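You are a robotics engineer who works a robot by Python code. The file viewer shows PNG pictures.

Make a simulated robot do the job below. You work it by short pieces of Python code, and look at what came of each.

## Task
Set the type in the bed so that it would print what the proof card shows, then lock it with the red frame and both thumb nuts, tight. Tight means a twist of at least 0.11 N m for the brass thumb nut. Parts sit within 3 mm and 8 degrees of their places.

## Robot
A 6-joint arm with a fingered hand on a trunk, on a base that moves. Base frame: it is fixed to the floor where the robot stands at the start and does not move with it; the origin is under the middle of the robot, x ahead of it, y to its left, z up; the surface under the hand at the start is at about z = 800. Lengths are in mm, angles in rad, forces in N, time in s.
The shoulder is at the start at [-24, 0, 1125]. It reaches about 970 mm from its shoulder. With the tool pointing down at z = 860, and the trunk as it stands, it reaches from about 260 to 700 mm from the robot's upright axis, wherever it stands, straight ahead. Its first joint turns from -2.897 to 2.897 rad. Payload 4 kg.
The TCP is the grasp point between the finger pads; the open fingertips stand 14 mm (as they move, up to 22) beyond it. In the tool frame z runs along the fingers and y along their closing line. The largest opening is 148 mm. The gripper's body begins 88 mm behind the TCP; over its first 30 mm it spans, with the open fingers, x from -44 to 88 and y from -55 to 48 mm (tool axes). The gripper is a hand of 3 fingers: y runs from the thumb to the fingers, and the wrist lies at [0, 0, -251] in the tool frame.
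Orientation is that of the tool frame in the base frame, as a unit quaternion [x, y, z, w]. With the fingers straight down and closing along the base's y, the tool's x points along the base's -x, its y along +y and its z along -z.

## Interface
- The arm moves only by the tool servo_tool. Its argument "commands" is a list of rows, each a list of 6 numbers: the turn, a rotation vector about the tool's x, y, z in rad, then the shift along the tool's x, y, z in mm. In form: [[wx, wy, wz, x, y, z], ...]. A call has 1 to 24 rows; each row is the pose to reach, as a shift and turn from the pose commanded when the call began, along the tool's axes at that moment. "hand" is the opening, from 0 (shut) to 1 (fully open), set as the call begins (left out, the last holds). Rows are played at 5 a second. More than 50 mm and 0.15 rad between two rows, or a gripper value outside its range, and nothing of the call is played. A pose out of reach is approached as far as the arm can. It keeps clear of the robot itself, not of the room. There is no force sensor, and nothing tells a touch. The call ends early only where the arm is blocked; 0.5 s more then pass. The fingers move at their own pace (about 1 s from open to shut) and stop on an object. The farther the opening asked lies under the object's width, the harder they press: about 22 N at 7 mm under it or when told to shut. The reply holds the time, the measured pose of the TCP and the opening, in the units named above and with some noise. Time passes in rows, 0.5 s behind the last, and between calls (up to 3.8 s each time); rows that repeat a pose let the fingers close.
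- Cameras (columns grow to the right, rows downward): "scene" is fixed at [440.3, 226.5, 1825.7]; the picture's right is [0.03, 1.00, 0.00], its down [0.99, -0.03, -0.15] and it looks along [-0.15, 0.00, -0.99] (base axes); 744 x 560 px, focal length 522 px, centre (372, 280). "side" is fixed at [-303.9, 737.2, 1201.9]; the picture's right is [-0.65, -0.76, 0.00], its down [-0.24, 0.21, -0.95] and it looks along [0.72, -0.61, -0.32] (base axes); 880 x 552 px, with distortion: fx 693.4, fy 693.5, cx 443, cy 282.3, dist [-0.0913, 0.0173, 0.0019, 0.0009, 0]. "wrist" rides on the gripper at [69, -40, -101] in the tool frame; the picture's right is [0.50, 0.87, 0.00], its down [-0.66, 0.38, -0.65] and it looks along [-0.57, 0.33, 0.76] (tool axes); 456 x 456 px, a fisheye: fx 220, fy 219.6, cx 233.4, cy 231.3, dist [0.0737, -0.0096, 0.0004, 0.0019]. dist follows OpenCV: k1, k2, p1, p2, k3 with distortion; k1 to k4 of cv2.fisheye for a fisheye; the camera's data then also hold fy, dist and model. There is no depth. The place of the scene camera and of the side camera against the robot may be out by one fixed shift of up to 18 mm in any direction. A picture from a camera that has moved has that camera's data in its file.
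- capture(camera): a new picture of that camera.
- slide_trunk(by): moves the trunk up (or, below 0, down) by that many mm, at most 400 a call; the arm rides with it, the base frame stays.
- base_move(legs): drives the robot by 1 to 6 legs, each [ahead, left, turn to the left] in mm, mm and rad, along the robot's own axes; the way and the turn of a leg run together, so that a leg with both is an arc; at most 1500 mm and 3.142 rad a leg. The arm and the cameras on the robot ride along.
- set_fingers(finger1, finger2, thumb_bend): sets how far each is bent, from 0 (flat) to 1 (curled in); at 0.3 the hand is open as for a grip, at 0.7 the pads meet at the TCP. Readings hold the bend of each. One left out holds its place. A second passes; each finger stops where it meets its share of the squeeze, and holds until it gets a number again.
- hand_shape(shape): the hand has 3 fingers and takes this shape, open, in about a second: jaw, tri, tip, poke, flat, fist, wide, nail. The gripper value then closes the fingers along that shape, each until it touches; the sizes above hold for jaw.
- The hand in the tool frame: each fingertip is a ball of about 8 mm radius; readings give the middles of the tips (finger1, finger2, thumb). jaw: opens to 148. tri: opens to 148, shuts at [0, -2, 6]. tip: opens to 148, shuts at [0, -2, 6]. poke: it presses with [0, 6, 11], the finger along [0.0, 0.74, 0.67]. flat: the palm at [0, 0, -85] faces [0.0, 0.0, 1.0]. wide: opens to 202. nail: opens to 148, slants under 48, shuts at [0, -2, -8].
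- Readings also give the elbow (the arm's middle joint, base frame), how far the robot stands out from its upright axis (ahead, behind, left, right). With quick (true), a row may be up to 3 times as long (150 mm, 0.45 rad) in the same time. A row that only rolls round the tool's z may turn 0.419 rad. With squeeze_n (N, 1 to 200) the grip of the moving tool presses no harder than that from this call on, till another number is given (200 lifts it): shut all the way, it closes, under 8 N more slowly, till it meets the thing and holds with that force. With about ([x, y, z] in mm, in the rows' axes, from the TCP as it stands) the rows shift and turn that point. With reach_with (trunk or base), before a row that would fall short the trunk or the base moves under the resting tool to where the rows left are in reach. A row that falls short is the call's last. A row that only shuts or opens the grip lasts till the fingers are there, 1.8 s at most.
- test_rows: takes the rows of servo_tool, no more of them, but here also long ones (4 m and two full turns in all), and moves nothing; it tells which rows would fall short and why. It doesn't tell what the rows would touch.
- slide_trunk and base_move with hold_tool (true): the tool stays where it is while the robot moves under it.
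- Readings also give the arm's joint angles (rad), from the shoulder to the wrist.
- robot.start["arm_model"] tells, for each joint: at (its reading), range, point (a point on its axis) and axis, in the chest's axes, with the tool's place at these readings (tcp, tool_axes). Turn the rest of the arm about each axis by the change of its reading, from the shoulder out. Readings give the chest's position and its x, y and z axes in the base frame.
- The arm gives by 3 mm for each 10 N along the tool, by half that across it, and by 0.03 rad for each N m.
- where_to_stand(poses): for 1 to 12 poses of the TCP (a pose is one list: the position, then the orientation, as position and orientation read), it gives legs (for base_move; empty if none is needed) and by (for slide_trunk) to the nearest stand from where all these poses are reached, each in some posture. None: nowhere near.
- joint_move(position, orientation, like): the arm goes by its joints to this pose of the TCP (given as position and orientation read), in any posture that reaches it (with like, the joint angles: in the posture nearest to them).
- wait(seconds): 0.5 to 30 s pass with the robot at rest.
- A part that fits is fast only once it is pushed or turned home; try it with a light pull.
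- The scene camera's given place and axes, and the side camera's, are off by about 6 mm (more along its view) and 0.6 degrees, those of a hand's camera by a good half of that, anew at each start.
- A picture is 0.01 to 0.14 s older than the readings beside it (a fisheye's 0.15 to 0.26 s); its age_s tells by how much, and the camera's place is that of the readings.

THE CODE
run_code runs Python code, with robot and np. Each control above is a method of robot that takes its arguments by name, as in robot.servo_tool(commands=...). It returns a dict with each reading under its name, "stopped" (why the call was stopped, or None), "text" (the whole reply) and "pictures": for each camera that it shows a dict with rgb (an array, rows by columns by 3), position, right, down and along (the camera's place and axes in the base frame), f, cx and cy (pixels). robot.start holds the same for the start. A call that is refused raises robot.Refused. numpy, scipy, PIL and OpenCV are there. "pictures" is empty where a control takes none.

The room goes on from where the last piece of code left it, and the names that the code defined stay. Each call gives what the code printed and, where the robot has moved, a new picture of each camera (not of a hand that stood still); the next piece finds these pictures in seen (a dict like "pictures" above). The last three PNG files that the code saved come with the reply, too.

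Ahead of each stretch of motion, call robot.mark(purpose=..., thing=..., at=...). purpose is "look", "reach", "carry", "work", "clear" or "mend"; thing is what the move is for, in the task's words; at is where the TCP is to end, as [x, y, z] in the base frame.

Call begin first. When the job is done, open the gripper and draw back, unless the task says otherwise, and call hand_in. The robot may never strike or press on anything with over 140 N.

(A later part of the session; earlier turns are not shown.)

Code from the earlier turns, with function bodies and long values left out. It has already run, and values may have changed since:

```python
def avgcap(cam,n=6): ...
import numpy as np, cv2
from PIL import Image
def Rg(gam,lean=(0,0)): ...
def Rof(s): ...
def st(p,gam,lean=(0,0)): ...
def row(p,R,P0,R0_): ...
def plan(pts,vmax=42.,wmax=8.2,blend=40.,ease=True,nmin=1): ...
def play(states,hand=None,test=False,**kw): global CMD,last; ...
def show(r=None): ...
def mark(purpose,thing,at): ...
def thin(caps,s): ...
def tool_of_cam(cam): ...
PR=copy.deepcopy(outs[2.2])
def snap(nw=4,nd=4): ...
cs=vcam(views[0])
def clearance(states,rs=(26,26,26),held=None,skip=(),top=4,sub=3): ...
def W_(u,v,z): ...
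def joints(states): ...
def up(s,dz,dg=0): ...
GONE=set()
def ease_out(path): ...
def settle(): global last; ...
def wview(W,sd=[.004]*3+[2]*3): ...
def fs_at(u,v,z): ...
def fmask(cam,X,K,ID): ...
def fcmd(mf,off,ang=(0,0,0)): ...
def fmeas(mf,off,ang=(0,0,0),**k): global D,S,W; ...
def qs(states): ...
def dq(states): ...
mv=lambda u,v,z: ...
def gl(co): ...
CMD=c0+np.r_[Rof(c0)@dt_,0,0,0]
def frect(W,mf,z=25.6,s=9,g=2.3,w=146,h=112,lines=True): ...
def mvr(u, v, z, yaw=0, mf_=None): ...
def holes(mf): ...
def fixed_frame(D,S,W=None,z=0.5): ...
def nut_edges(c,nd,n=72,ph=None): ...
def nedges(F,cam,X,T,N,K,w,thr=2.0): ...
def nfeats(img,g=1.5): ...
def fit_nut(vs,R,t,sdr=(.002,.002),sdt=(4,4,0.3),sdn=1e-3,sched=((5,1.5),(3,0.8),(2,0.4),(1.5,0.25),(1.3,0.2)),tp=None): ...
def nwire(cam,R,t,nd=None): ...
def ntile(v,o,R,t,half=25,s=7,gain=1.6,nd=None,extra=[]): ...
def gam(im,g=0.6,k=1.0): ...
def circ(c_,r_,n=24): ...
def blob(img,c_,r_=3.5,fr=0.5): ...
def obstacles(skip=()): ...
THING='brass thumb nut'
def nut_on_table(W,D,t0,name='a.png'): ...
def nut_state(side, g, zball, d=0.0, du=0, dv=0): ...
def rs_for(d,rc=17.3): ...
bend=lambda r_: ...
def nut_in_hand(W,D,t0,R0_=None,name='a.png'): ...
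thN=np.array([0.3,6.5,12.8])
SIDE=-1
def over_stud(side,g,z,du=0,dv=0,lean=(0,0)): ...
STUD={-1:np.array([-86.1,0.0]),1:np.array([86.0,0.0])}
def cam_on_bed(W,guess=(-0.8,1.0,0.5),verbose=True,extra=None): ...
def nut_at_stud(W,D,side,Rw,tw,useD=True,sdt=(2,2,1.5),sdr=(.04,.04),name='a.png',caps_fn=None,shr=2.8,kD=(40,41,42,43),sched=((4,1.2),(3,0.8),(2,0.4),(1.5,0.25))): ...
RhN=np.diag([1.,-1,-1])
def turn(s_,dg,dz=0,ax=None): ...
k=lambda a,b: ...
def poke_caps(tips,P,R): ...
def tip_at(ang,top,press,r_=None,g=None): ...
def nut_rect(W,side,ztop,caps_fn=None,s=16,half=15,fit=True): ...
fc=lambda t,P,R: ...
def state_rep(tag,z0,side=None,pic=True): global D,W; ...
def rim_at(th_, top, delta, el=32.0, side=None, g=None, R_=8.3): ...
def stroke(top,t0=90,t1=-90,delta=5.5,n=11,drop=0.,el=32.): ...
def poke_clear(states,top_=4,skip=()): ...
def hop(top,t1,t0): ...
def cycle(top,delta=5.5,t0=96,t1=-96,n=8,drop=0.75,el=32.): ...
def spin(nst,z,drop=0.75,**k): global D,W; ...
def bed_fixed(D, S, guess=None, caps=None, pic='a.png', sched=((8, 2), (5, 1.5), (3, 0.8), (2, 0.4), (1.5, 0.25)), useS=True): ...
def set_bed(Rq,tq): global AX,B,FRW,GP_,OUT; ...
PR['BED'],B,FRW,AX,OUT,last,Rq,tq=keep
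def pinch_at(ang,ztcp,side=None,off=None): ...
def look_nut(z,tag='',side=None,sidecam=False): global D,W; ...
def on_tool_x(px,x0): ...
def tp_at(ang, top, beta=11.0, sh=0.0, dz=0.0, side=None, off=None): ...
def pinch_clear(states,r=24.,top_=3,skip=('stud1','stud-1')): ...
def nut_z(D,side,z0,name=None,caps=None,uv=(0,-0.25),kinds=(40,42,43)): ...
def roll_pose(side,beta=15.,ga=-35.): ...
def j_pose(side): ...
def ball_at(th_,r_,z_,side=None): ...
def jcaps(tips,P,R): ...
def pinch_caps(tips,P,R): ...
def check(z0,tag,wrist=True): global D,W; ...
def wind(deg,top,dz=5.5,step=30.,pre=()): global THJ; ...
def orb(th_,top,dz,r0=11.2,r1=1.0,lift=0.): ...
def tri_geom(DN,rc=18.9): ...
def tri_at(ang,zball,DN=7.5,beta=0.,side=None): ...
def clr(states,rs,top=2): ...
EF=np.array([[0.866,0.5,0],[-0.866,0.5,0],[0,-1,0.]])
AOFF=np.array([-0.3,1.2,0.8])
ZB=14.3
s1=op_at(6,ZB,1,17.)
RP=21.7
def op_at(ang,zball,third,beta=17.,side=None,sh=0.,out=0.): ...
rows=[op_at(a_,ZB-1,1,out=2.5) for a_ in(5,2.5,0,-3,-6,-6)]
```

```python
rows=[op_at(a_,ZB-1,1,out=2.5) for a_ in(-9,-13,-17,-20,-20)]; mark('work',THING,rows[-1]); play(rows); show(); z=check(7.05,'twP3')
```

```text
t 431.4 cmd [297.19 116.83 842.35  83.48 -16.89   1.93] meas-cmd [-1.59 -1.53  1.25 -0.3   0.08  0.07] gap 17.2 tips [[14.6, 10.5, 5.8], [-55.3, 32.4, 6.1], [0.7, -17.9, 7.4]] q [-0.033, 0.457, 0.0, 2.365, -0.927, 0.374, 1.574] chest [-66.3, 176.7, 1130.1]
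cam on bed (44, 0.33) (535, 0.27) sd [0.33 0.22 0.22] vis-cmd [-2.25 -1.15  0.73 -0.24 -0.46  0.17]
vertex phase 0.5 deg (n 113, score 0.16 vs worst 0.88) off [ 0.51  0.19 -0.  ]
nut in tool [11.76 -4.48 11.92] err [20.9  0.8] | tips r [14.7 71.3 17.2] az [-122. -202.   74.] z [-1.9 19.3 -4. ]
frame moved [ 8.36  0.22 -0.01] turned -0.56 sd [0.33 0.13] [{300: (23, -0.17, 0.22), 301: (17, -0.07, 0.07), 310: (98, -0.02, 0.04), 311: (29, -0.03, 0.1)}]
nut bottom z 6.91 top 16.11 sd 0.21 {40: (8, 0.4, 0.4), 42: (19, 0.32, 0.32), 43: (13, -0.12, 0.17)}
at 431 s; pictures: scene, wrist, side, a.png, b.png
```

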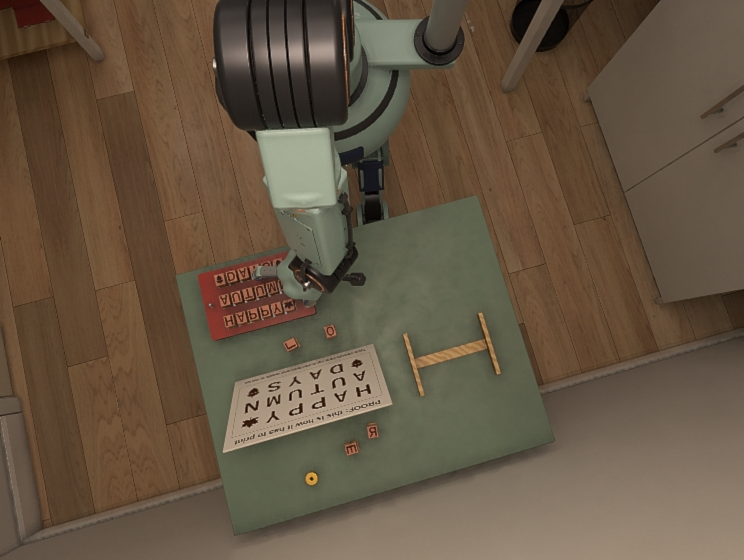

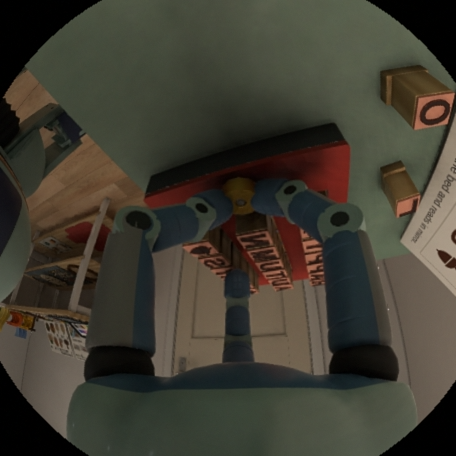

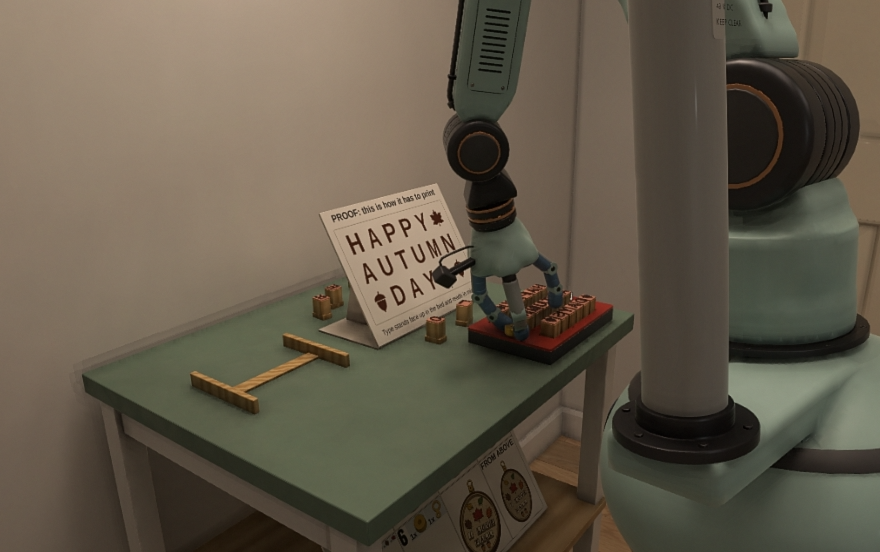

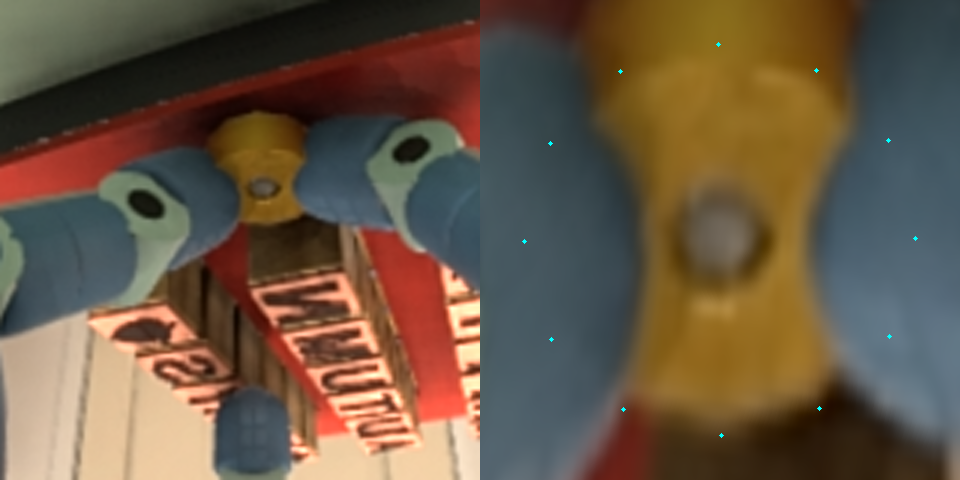

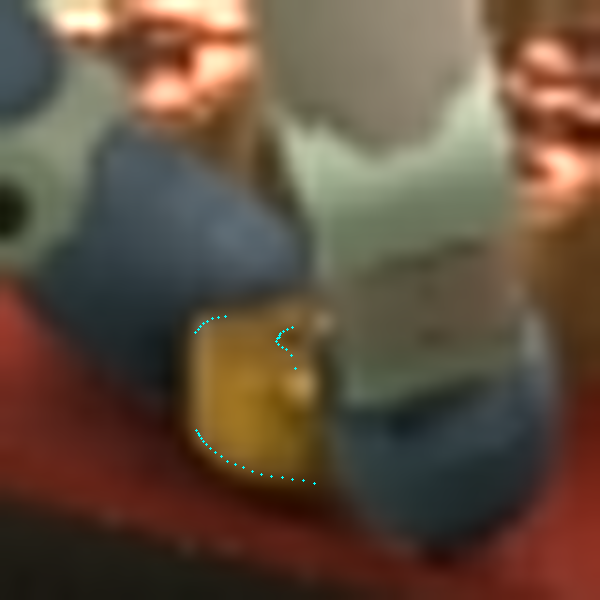

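```python
S=avgcap('scene',24)
N2=np.array([661.6,138.6,802.8])
v=dict(rgb=S['rgb'],cam=cs,ws=0.6,kinds=(40,41)); Rn,tn,_,out,sd=fit_nut([v],np.eye(3),N2,sdt=(4,4,0.01),sched=((3,1.2),(2,0.6),(1.5,0.3))); print(tn,out[0]['rep'],obstacles()['nut2'],obstacles()['card'],obstacles()['stand'])
GN=104.; DN=6.8
hov=st(np.r_[N2[:2],846]-Rg(GN)@[0,DN,0]-[0,1,0],GN)
p0=[up(CMD,5),up(CMD,16)]
pts=[p0[-1],st([CMD[0]+6,CMD[1],925],90,(-8,1)),st(W_(-15,440,1018),GN),st(W_(14,630,1024),GN),st(np.r_[hov[:2],940],GN),hov]
path=np.vstack([p0,plan(pts,vmax=42,blend=70)]); path=ease_out(path); print(len(path)); print(np.round(path))
print(clearance(path[:4],(27,62,27),skip=['stud1','stud-1']),clearance(path[4:],(33,33,33),top=6)); print(joints(path))
print(robot.test_rows(commands=[row(s[:3],Rof(s),CMD[:3],Rof(CMD)) for s in path[:24]])['text'])
```

```text
[659.92 140.57 802.8 ] {40: (37, 0.16, 0.16), 41: (35, 0.12, 0.12)} (array([[ 0.23,  0.97,  0.  ],
       [-0.97,  0.23,  0.  ],
       [ 0.  ,  0.  ,  1.  ]]), array([661.61, 138.63, 800.  ]), [-11, -11, 0], [11, 11, 13]) (array([[ 0.24,  0.49, -0.84],
       [-0.97,  0.12, -0.21],
       [ 0.  ,  0.86,  0.5 ]]), array([417.42, 259.08, 806.83]), [-2, -5, -6], [np.float64(270.2106736431575), np.float64(201.29197177627967), 1]) (array([[ 0.23,  0.97,  0.  ],
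       [-0.97,  0.23,  0.  ],
       [ 0.  ,  0.  ,  1.  ]]), array([0., 0., 0.]), [-110, 500, 800], [75, 575, 900])
19
[[ 297.  117.  847.   83.  -17.    2.]
 [ 297.  117.  858.   83.  -17.    2.]
 [ 299.  117.  879.   86.  -14.    2.]
 [ 311.  117.  919.   90.   -9.    1.]
 [ 338.  118.  951.   94.   -6.    1.]
 [ 370.  119.  977.   98.   -4.    0.]
 [ 406.  121.  999.  101.   -2.    0.]
 [ 445.  124. 1014.  103.   -0.    0.]
 [ 487.  128. 1020.  104.   -0.    0.]
 [ 528.  131. 1021.  104.    0.    0.]
 [ 570.  135. 1021.  104.    0.    0.]
 [ 610.  138. 1009.  104.    0.    0.]
 [ 637.  140.  978.  104.    0.    0.]
 [ 650.  139.  938.  104.    0.    0.]
 [ 655.  139.  896.  104.    0.    0.]
 [ 655.  139.  863.  104.    0.    0.]
 [ 655.  139.  850.  104.    0.    0.]
 [ 655.  139.  846.  104.    0.    0.]
 [ 655.  139.  846.  104.    0.    0.]]
[('bed', (4.3, 0.0, 0)), ('(2, 3)', (6.3, 0.0, 19)), ('(2, 4)', (6.5, 0.0, 19)), ('(0, 5)', (9.2, 0.0, 0))] [('card', (21.3, 6.3, 38)), ('nut2', (22.4, 14.0, 0)), ('wall', (27.7, 11.0, 11)), ('table', (31.5, 14.0, 0)), ('stand', (34.3, 14.0, 49)), ('E', (47.4, 14.0, 43))]
j4 0.80..2.37 j5 -0.90..0.02 j6 0.38..1.26 j7 0.17..1.55 err 0.0
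every row is in reach
fingertips at the last pose, as now bent (base frame): [[669.0, 148.0, 842.0], [670.0, 76.0, 842.0], [637.0, 142.0, 840.0]]
at 431 s; pictures: scene, wrist, side
```

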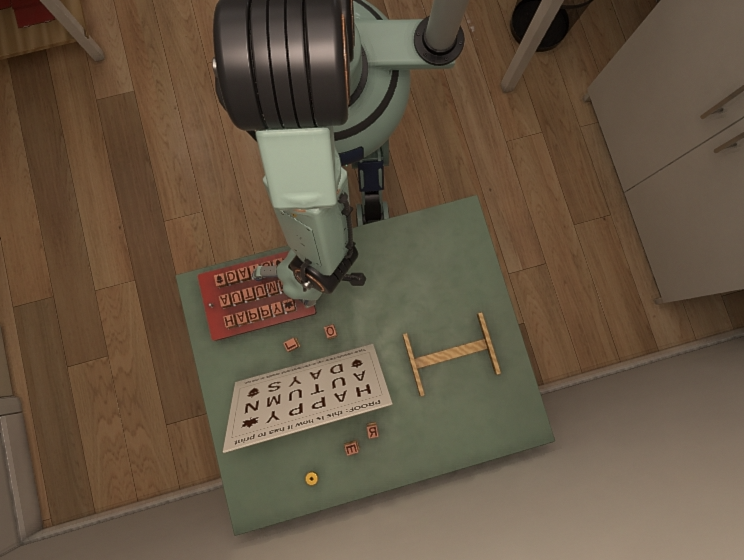

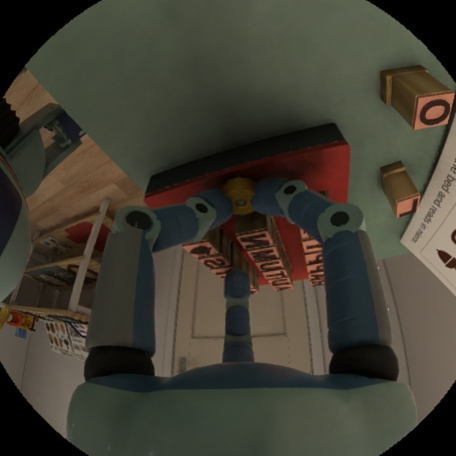

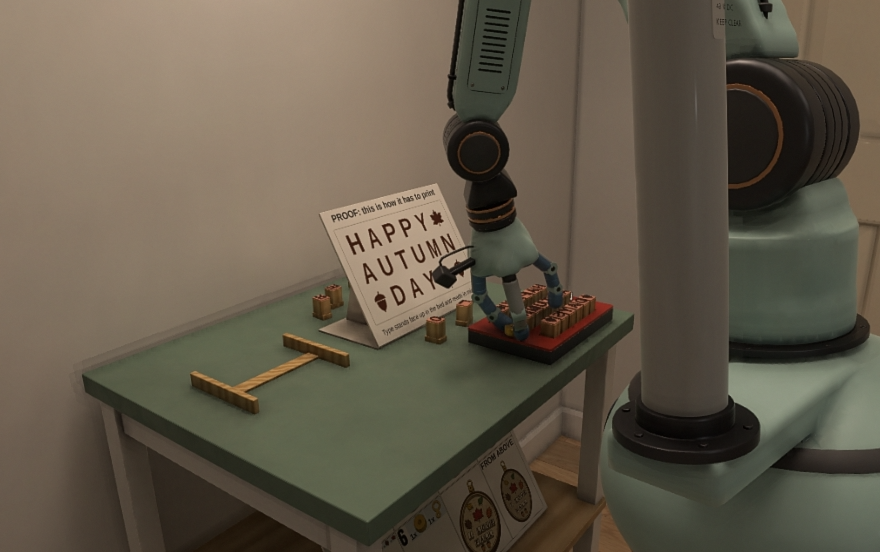

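```python
mark('clear',THING,up(CMD,24))
last=robot.set_fingers(finger1=bend(27),thumb_bend=bend(27)); show()
play([up(CMD,5),up(CMD,15),up(CMD,24),up(CMD,26)]); show(); z=check(7.05,'nut1done')
```

```text
t 432.7 cmd [297.19 116.83 842.35  83.48 -16.89   1.93] meas-cmd [-2.29 -0.73  0.95 -0.51  0.12 -0.  ] gap 40.4 tips [[26.0, 16.4, 6.1], [-55.3, 32.4, 6.1], [-0.4, -33.0, 6.9]] q [-0.033, 0.456, 0.0, 2.37, -0.935, 0.372, 1.583] chest [-65.8, 177.8, 1130.1]
t 434.0 cmd [297.19 116.83 868.35  83.48 -16.89   1.93] meas-cmd [-1.09 -1.53  0.75 -0.25  0.11 -0.04] gap 34.4 tips [[24.4, 12.7, 5.8], [-55.3, 32.4, 6.1], [0.8, -29.2, 6.3]] q [-0.031, 0.38, 0.0, 2.372, -0.803, 0.419, 1.438] chest [-65.3, 177.5, 1130.1]
cam on bed (76, 0.32) (732, 0.27) sd [0.35 0.26 0.18] vis-cmd [-1.58 -1.    0.31 -0.22 -0.48 -0.11]
vertex phase 29.0 deg (n 227, score 0.19 vs worst 0.81) off [ 0.26  0.07 -0.  ]
nut in tool [17.87 -9.18 36.33] err [27.  -3.9] | tips r [22.5 71.2 26.4] az [-100. -201.   60.] z [21.6 44.9 20.8]
frame moved [ 8.43  0.23 -0.01] turned -0.58 sd [0.3  0.13] [{300: (27, -0.18, 0.21), 301: (20, -0.0, 0.03), 310: (98, -0.04, 0.05), 311: (35, -0.01, 0.08)}]
nut bottom z 7.00 top 16.20 sd 0.12 {40: (36, 0.1, 0.11), 42: (27, 0.3, 0.3), 43: (36, 0.13, 0.26)}
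at 434 s; pictures: scene, wrist, side, a.png, b.png
```

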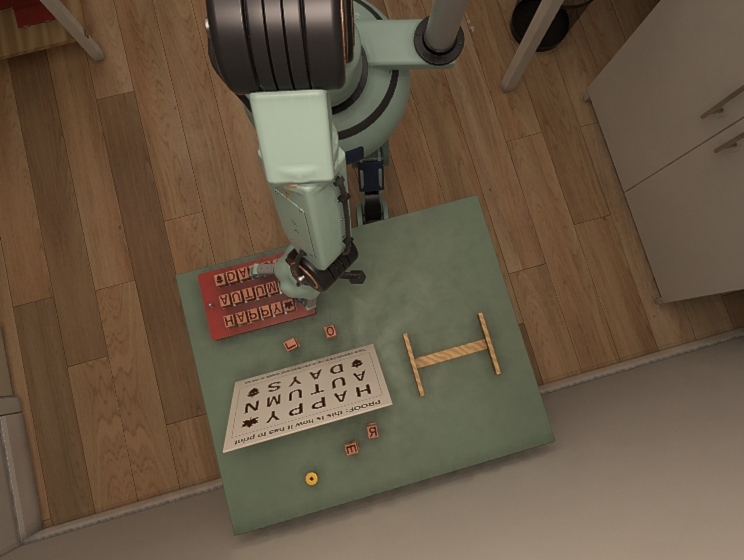

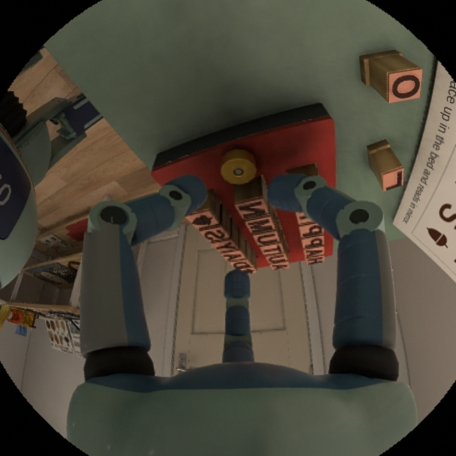

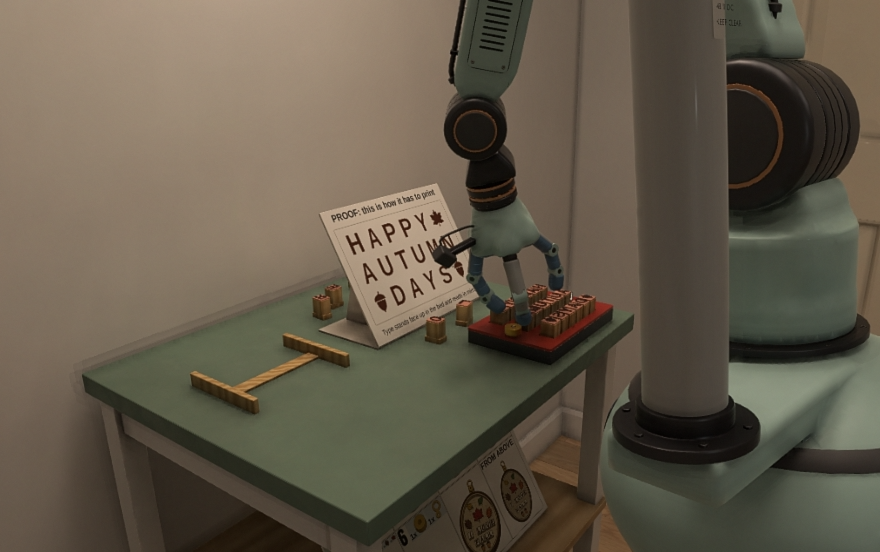

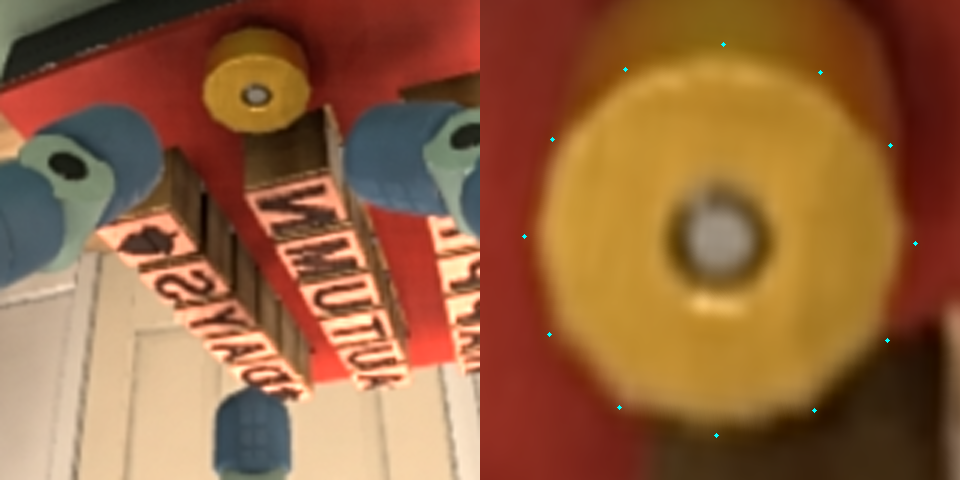

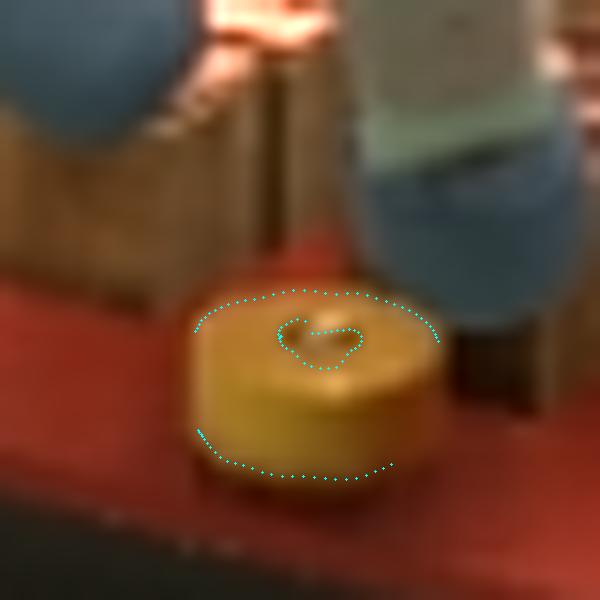

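```python
N2=np.array([660.5,140.0,803.0]); hov=st(np.r_[N2[:2],846]-Rg(GN)@[0,DN,0]-[0,1,0],GN)
pts=[CMD,st([CMD[0]+8,CMD[1]+1,935],91,(-7,1)),st(W_(-15,435,1024),GN),st(W_(14,635,1030),GN),st(np.r_[hov[:2],940],GN),hov]
path=ease_out(plan(pts,vmax=42,blend=70)); print(len(path),clearance(path,(33,45,33),top=4),joints(path))
mark('reach',THING,np.r_[hov[:2],816]); play(path,hand=(32-8)/74.,squeeze_n=12); show()
W,D=snap(12,8); nt=nut_on_table(W,None,N2)
```

```text
18 [('nut2', (22.6, 17.0, 0)), ('(0, 5)', (27.9, 0.0, 0)), ('card', (28.4, 9.3, 38)), ('wall', (28.5, 17.0, 11))] j4 0.82..2.37 j5 -0.63..0.02 j6 0.43..1.26 j7 0.17..1.19 err 0.0
t 437.7 cmd [653.96 140.87 846.   104.     0.     0.  ] meas-cmd [-0.06 -2.87  1.3  -0.26 -0.11 -0.23] gap 47.9 tips [[27.6, 15.9, 5.9], [-27.7, 16.1, 5.9], [-0.1, -31.9, 5.2]] q [0.054, 1.082, 0.0, 0.826, 0.007, 1.096, 0.225] chest [-66.5, 177.1, 1129.7]
nut vs map [ 0.88 -2.22  0.21] {40: (39, -0.19, 0.19), 41: (33, -0.18, 0.18), 42: (1, 1.4, 1.4), 43: (36, -0.58, 0.58), 44: (14, 0.28, 0.28)} | in tool [ 0.94  6.52 44.33] | vis-cmd [ 0.58 -2.03  1.49 -0.19 -0.2  -0.39]
at 438 s; pictures: scene, wrist, side, a.png
```

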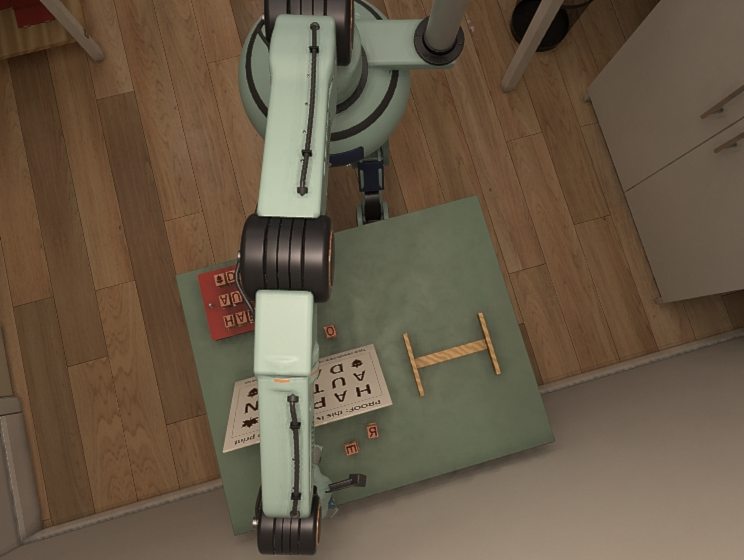

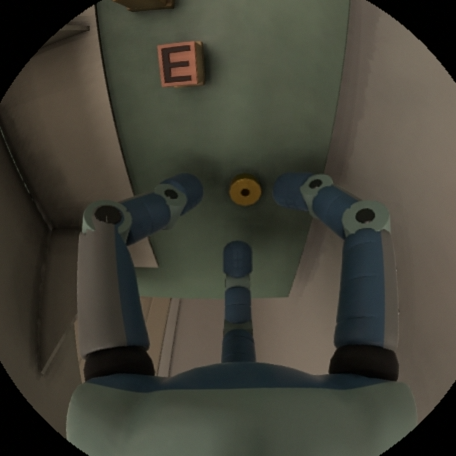

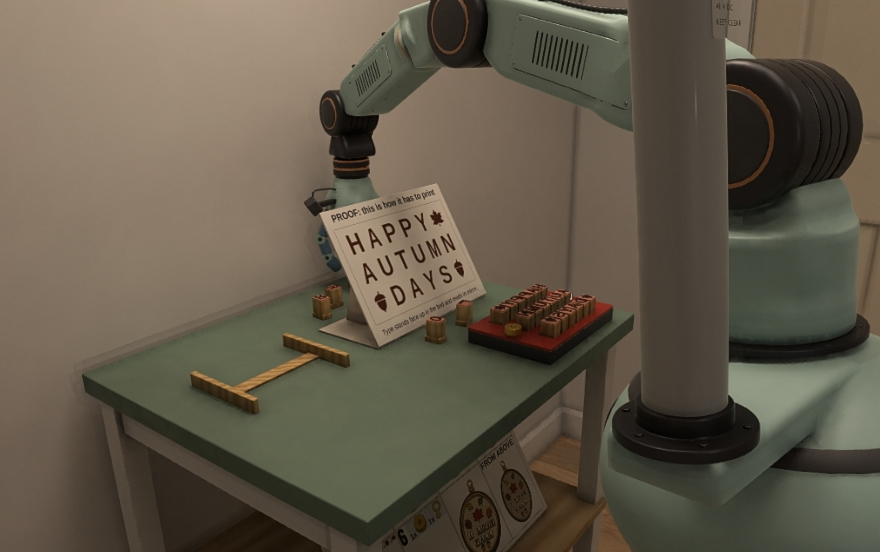

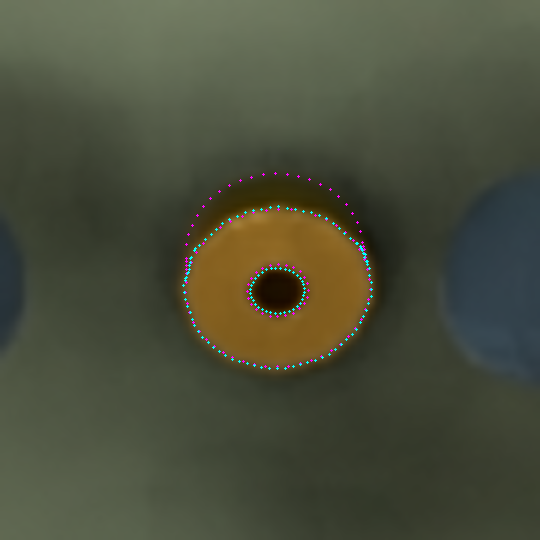

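```python
e_=Rg(GN)@[0.94,6.52-DN,0]; g_=st(np.r_[(CMD[:3]+e_)[:2],815.4],GN)
rows=[CMD+(g_-CMD)*f for f in(0.25,0.6,0.88,0.99,1)]; play(rows); show(); W,D=snap(12,0); nt=nut_on_table(W,None,nt['t'])
```

```text
t 438.8 cmd [653.95 141.86 815.4  104.     0.     0.  ] meas-cmd [-0.55 -1.96  0.6  -0.26 -0.11 -0.23] gap 47.9 tips [[27.6, 15.9, 5.9], [-27.7, 16.1, 5.9], [-0.1, -31.9, 5.2]] q [0.051, 1.134, 0.0, 0.81, 0.005, 1.059, 0.227] chest [-66.6, 177.1, 1129.7]
nut vs map [-1.76  3.74 -0.4 ] {40: (39, 0.03, 0.11), 41: (33, -0.06, 0.12), 42: (1, 0.37, 0.37), 43: (36, -0.69, 0.69), 44: (12, 0.68, 0.68)} | in tool [ 2.09  6.23 12.95] | vis-cmd [-0.96 -0.6   0.33 -0.13 -0.04 -0.26]
at 439 s; pictures: scene, wrist, side, a.png
```

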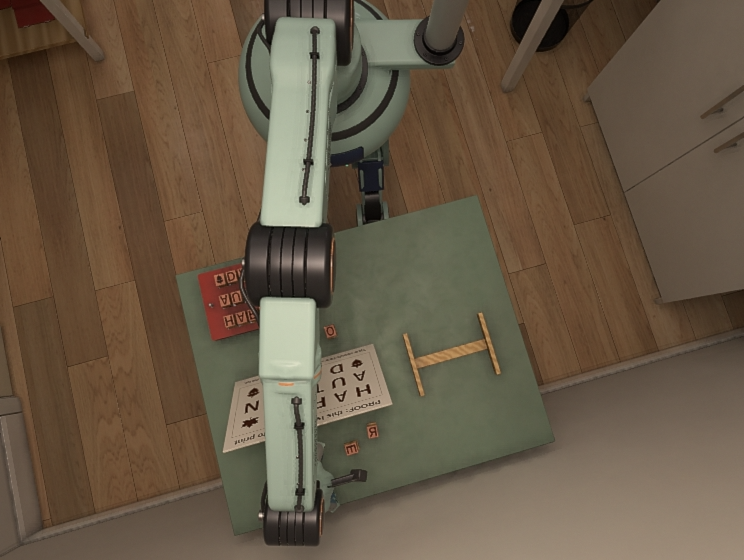

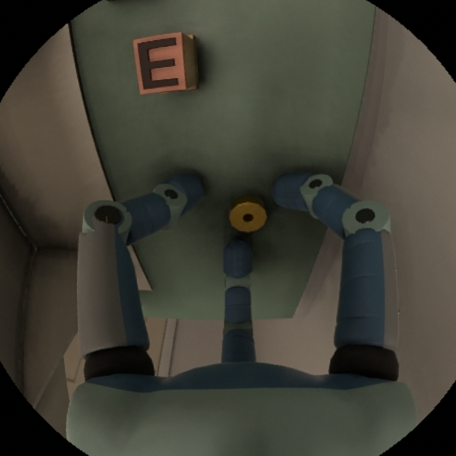

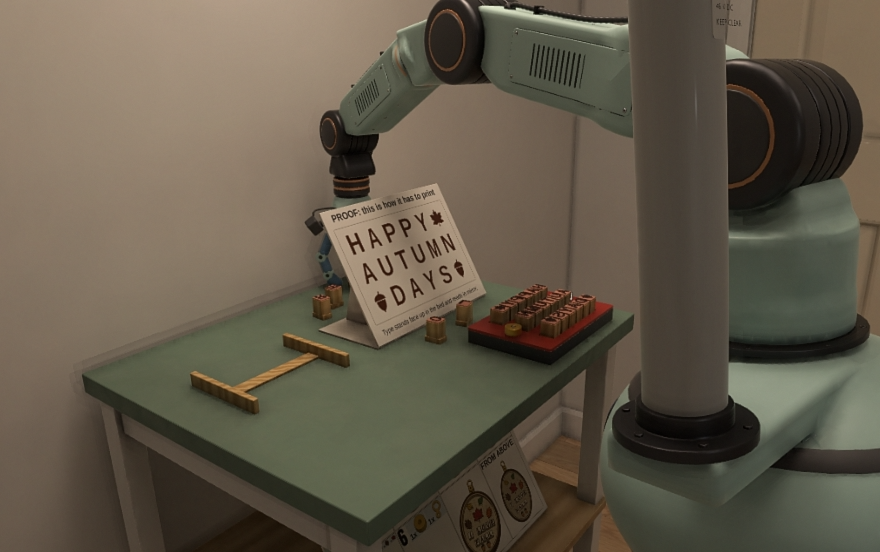

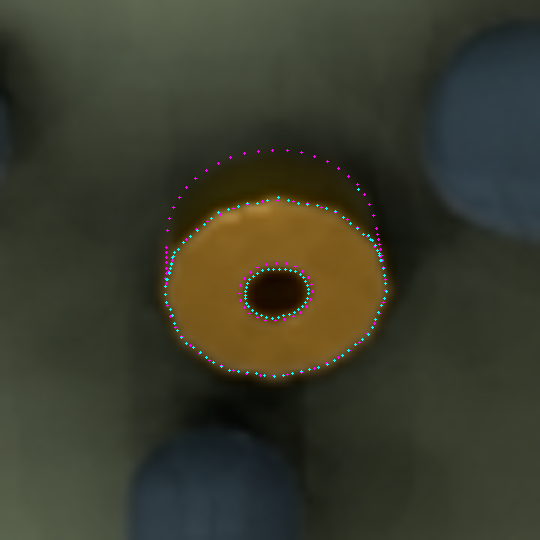

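```python
g_=CMD+np.r_[Rg(GN)@[2.0,-0.5,0],0,0,0]; play([g_])
last=robot.set_fingers(finger1=bend(17),finger2=bend(17),thumb_bend=bend(10.3)); show()
W,D=snap(12,0); nt=nut_on_table(W,None,nt['t']); print(thN,RhN)
```

```text
t 440.6 cmd [654.02 143.92 815.4  104.     0.     0.  ] meas-cmd [-1.02 -1.92  2.7  -0.26 -0.11 -0.23] gap 17.0 tips [[16.6, 8.5, 6.7], [-16.7, 8.8, 7.1], [-0.1, -16.6, 7.4]] q [0.049, 1.133, 0.0, 0.808, 0.005, 1.063, 0.23] chest [-66.7, 177.1, 1129.7]
nut vs map [ 1.   -0.09  0.27] {40: (23, -0.33, 0.33), 41: (17, -0.47, 0.47), 43: (36, -0.51, 0.51), 44: (7, 0.44, 0.44)} | in tool [-0.08  7.46 14.47] | vis-cmd [-0.62 -0.29  2.11 -0.16 -0.16 -0.3 ]
[ 0.3  6.5 12.8] [[ 1.  0.  0.]
 [ 0. -1.  0.]
 [ 0.  0. -1.]]
at 441 s; pictures: scene, wrist, side, a.png
```

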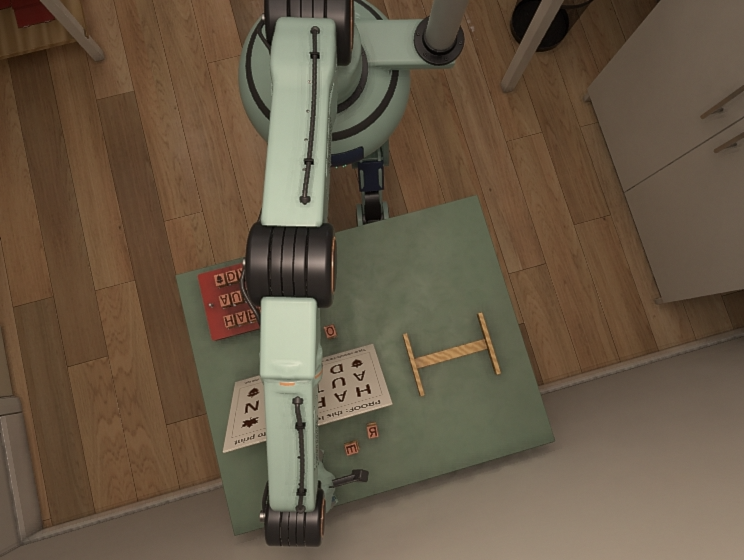

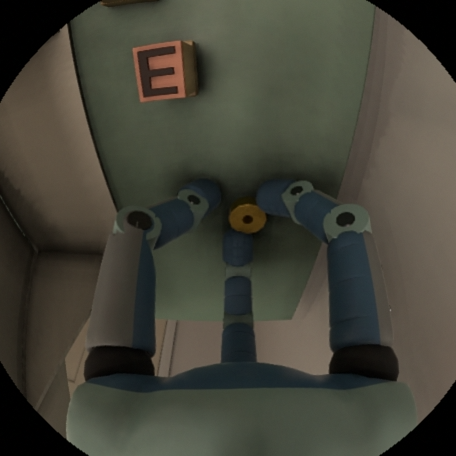

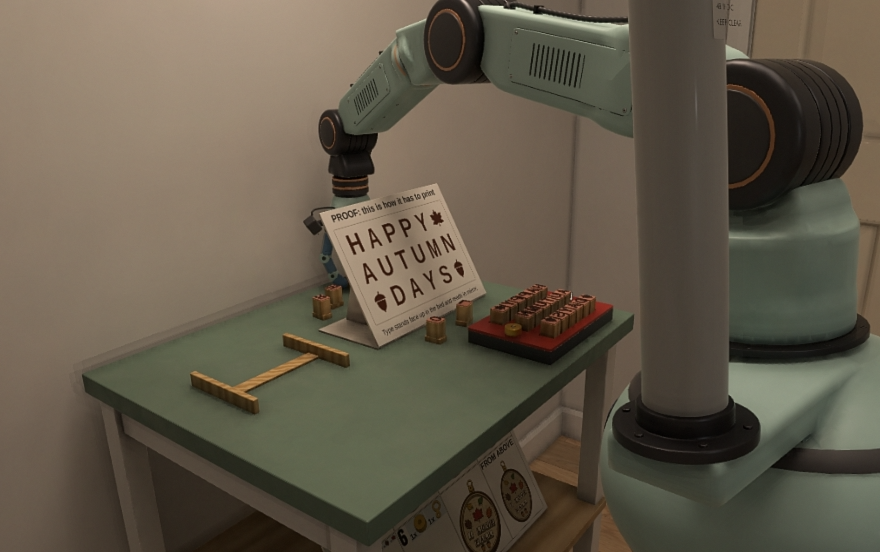

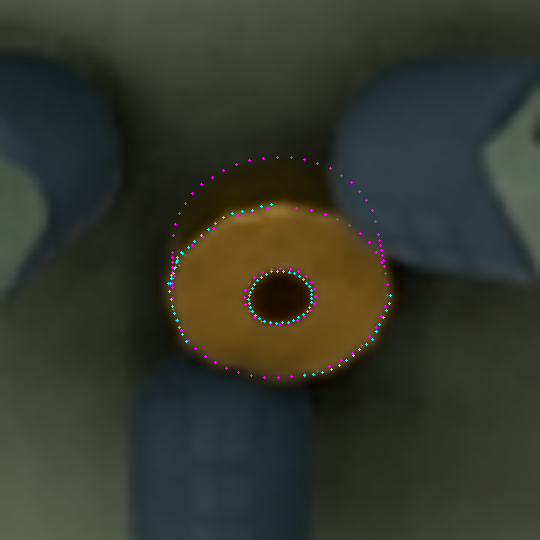

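```python
settle(); show(); W,D=snap(12,0); nt=nut_on_table(W,None,nt['t'])
```

```text
t 441.1 cmd [654.02 143.92 815.4  104.     0.     0.  ] meas-cmd [-1.12 -2.12  2.3  -0.26 -0.11 -0.23] gap 12.1 tips [[16.3, 8.5, 6.6], [-15.4, 8.5, 6.0], [0.3, -13.9, 8.0]] q [0.049, 1.133, 0.0, 0.812, 0.005, 1.059, 0.23] chest [-66.7, 177.1, 1129.7]
nut vs map [-2.19  0.96  0.19] {40: (20, -0.3, 0.3), 41: (11, -0.75, 0.75), 43: (36, -0.49, 0.49)} | in tool [ 0.38  5.04 13.82] | vis-cmd [-0.62 -0.44  1.66 -0.17 -0.19 -0.35]
at 441 s; pictures: scene, wrist, side, a.png
```

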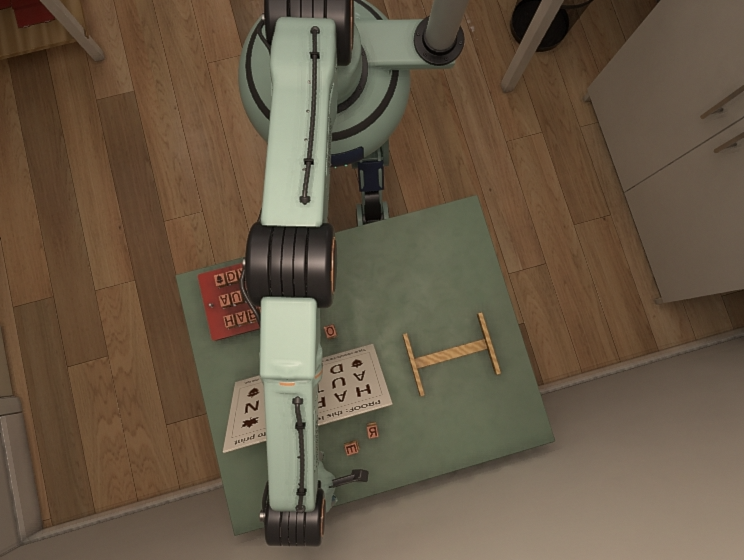

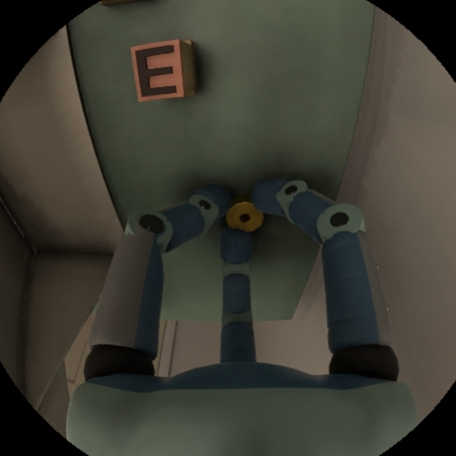

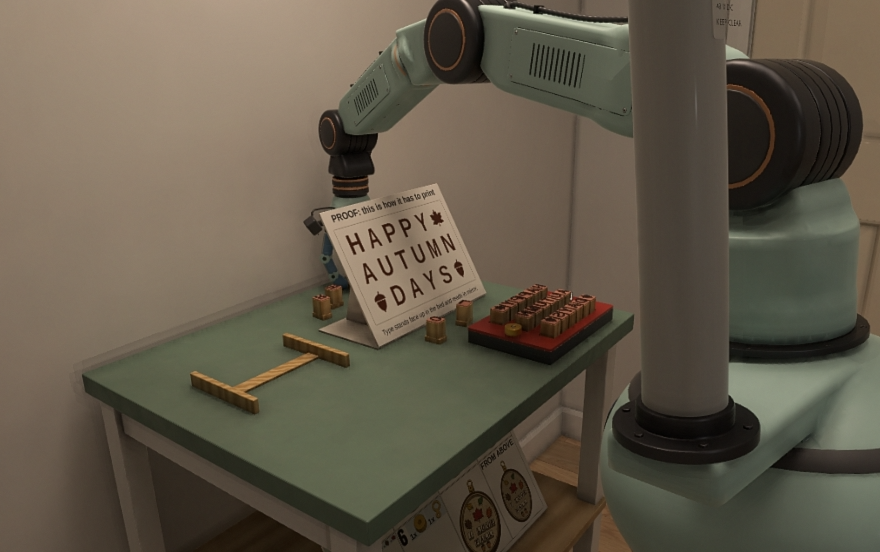

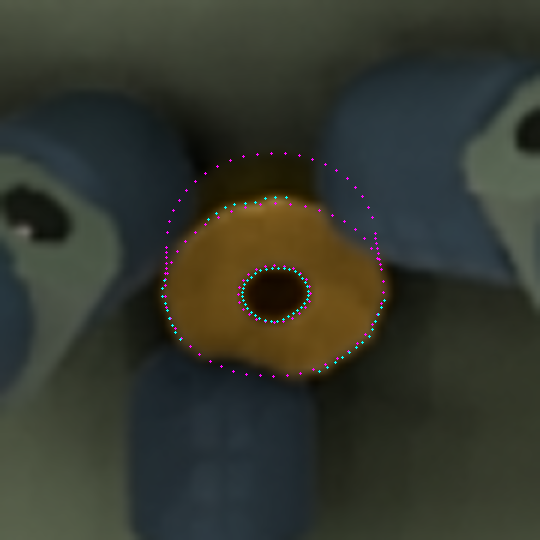

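```python
mark('carry',THING,over_stud(1,OUT[1]+300,21)); c0=CMD.copy()
play([up(c0,z_) for z_ in(3,9,17,26,30,30)]); show(); W,D=snap(16,0)
def nut_in_hand(W,t_in,name='a.png'):
    v=wview(W,sd=[1e-6]*3+[1e-4]*3); v['ws']=1; Pv,Rv=tool_of_cam(v['cam']); v['caps']=thin(jcaps(W['rd']['fingertips'],Pv,Rv)[:9],1.0)
    Rn,tn,_,out,sd=fit_nut([v],Rv@RhN,Pv+Rv@t_in,sdr=(.05,.05),sdt=(2,2,0.8),sched=((5,1.5),(3,0.8),(2,0.4),(1.5,0.25)))
    print('in tool',Rv.T@(tn-Pv),'axis',np.degrees(Rv.T@Rn[:,2])[:2],out[0]['rep'],sd['x']); Image.fromarray(ntile(v,out[0],Rn,tn,45,7,gain=2.2)).save(name); return Rv.T@(tn-Pv)
ti=nut_in_hand(W,np.array([0,6.5,14.]))
```

```text
t 442.6 cmd [654.02 143.92 845.4  104.     0.     0.  ] meas-cmd [ 0.48 -1.62  1.8  -0.26 -0.11 -0.23] gap 12.8 tips [[17.2, 10.1, 6.9], [-16.5, 10.9, 7.1], [0.4, -11.7, 8.0]] q [0.049, 1.084, 0.0, 0.82, 0.005, 1.1, 0.23] chest [-66.5, 177.1, 1129.7]
in tool [ 0.54  7.29 14.5 ] axis [-0.51 -2.52] {40: (31, -0.08, 0.18), 41: (14, -0.32, 0.32), 42: (13, 0.16, 0.16), 43: (36, -0.53, 0.53), 44: (1, 0.35, 0.35)} [0.02 0.02 0.38 0.28 0.49]
at 443 s; pictures: scene, wrist, side, a.png
```

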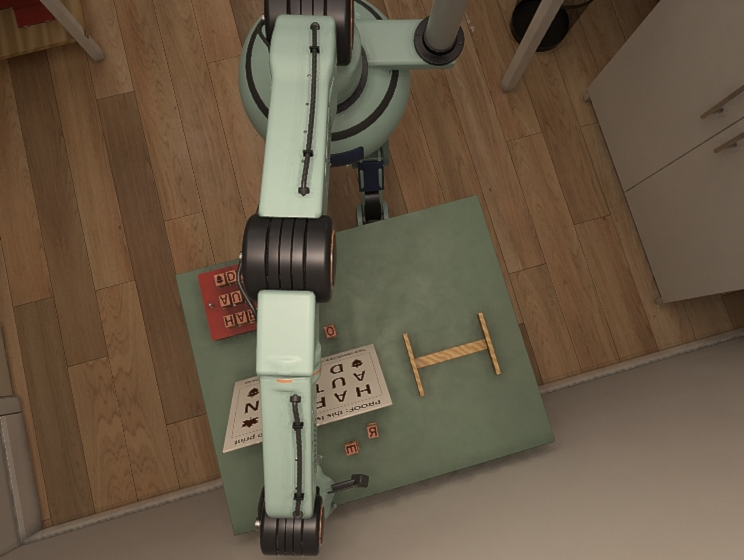

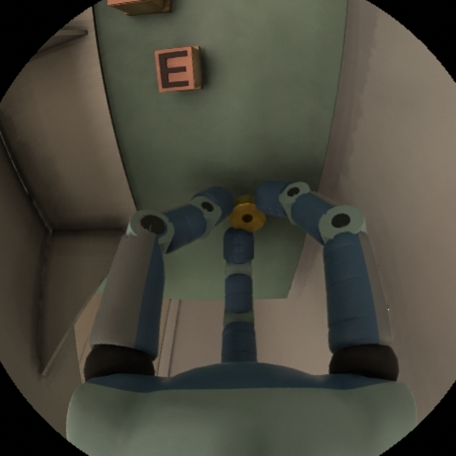

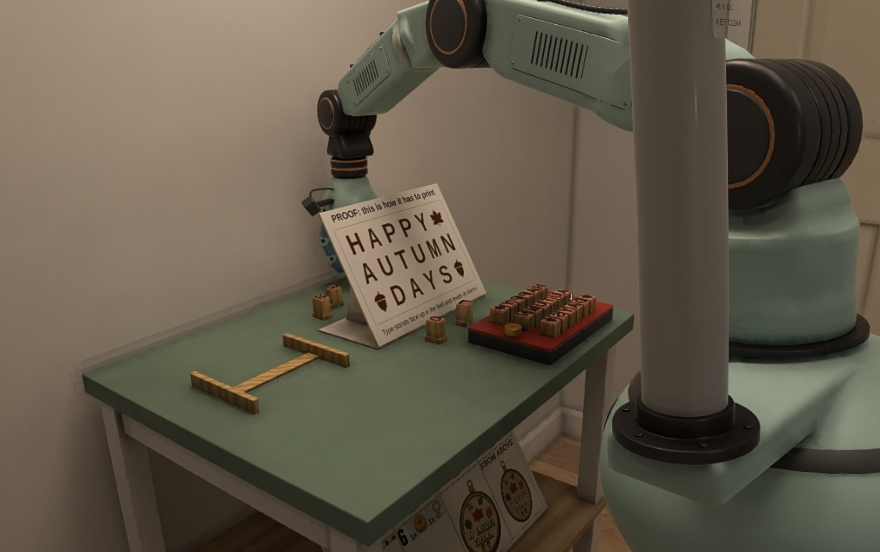

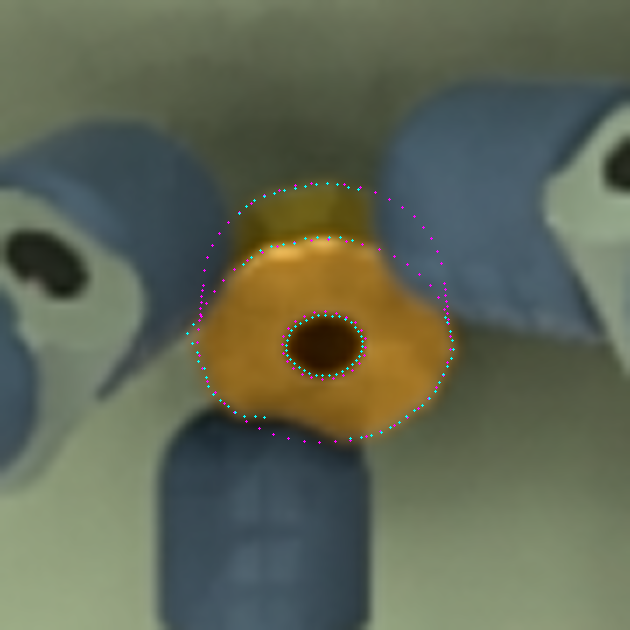

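```python
thN=np.array([0.5,7.3,14.5]); SIDE=1; AX=PR['BED'][:3]+B@np.r_[STUD[1],0]; AOFF=np.array([-0.5,1.0,1.0]); GONE.add('nut2') if isinstance(GONE,set) else GONE.append('nut2')
GR=OUT[1]+300; hov=over_stud(1,GR,24)-np.r_[AOFF,0,0,0]
pts=[CMD,st(np.r_[CMD[:2],945],112),st(W_(30,638,1034),135),st(W_(95,445,1028),185),st(np.r_[hov[:2],935],GR-5),hov]
path=plan(pts,vmax=36,blend=70); path=ease_out(path); print(len(path),clearance(path,(20,20,12),top=5,skip=['stud1']),joints(path))
mark('carry',THING,over_stud(1,GR,10.9)); play(path); show()
W,D=snap(16,20); ns=nut_at_stud(W,D,1,None,None,useD=False)
```

```text
22 [('(0, 0)', (10.9, 21.0, 22)), ('(2, 0)', (11.2, 21.0, 3)), ('(1, 0)', (12.6, 20.7, 0)), ('bed', (19.1, 21.0, 0)), ('(0, 1)', (28.8, 21.0, 24))] j4 0.81..2.04 j5 0.01..0.15 j6 0.46..1.30 j7 -2.49..0.20 err 0.0
t 447.4 cmd [340.72 -51.1  858.44 223.48   0.     0.  ] meas-cmd [-1.92 -2.   -0.04 -0.38  0.11  0.01] gap 12.8 tips [[17.2, 10.1, 6.9], [-16.5, 10.9, 7.1], [0.4, -11.7, 8.0]] q [0.55, 0.527, 0.0, 2.046, 0.161, 0.463, -2.492] chest [-66.6, 177.1, 1129.7]
cam on bed (38, 0.85) (483, 0.25) sd [0.28 0.39 0.27] vis-cmd [-0.79 -0.3   1.16 -0.49  0.06  0.1 ]
nut bottom [ 1.08 -0.22 23.38] top [ 1.2  -0.27 32.58] tilt [ 0.76 -0.31] sd [0.45 0.33 0.6 ] [{40: (28, -0.06, 0.14), 41: (15, -0.24, 0.31), 42: (8, 0.12, 0.12), 43: (36, -0.47, 0.47), 44: (2, 0.23, 0.23)}]
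   in tool [ 0.18  7.4  15.29]
at 447 s; pictures: scene, wrist, side, a.png
```

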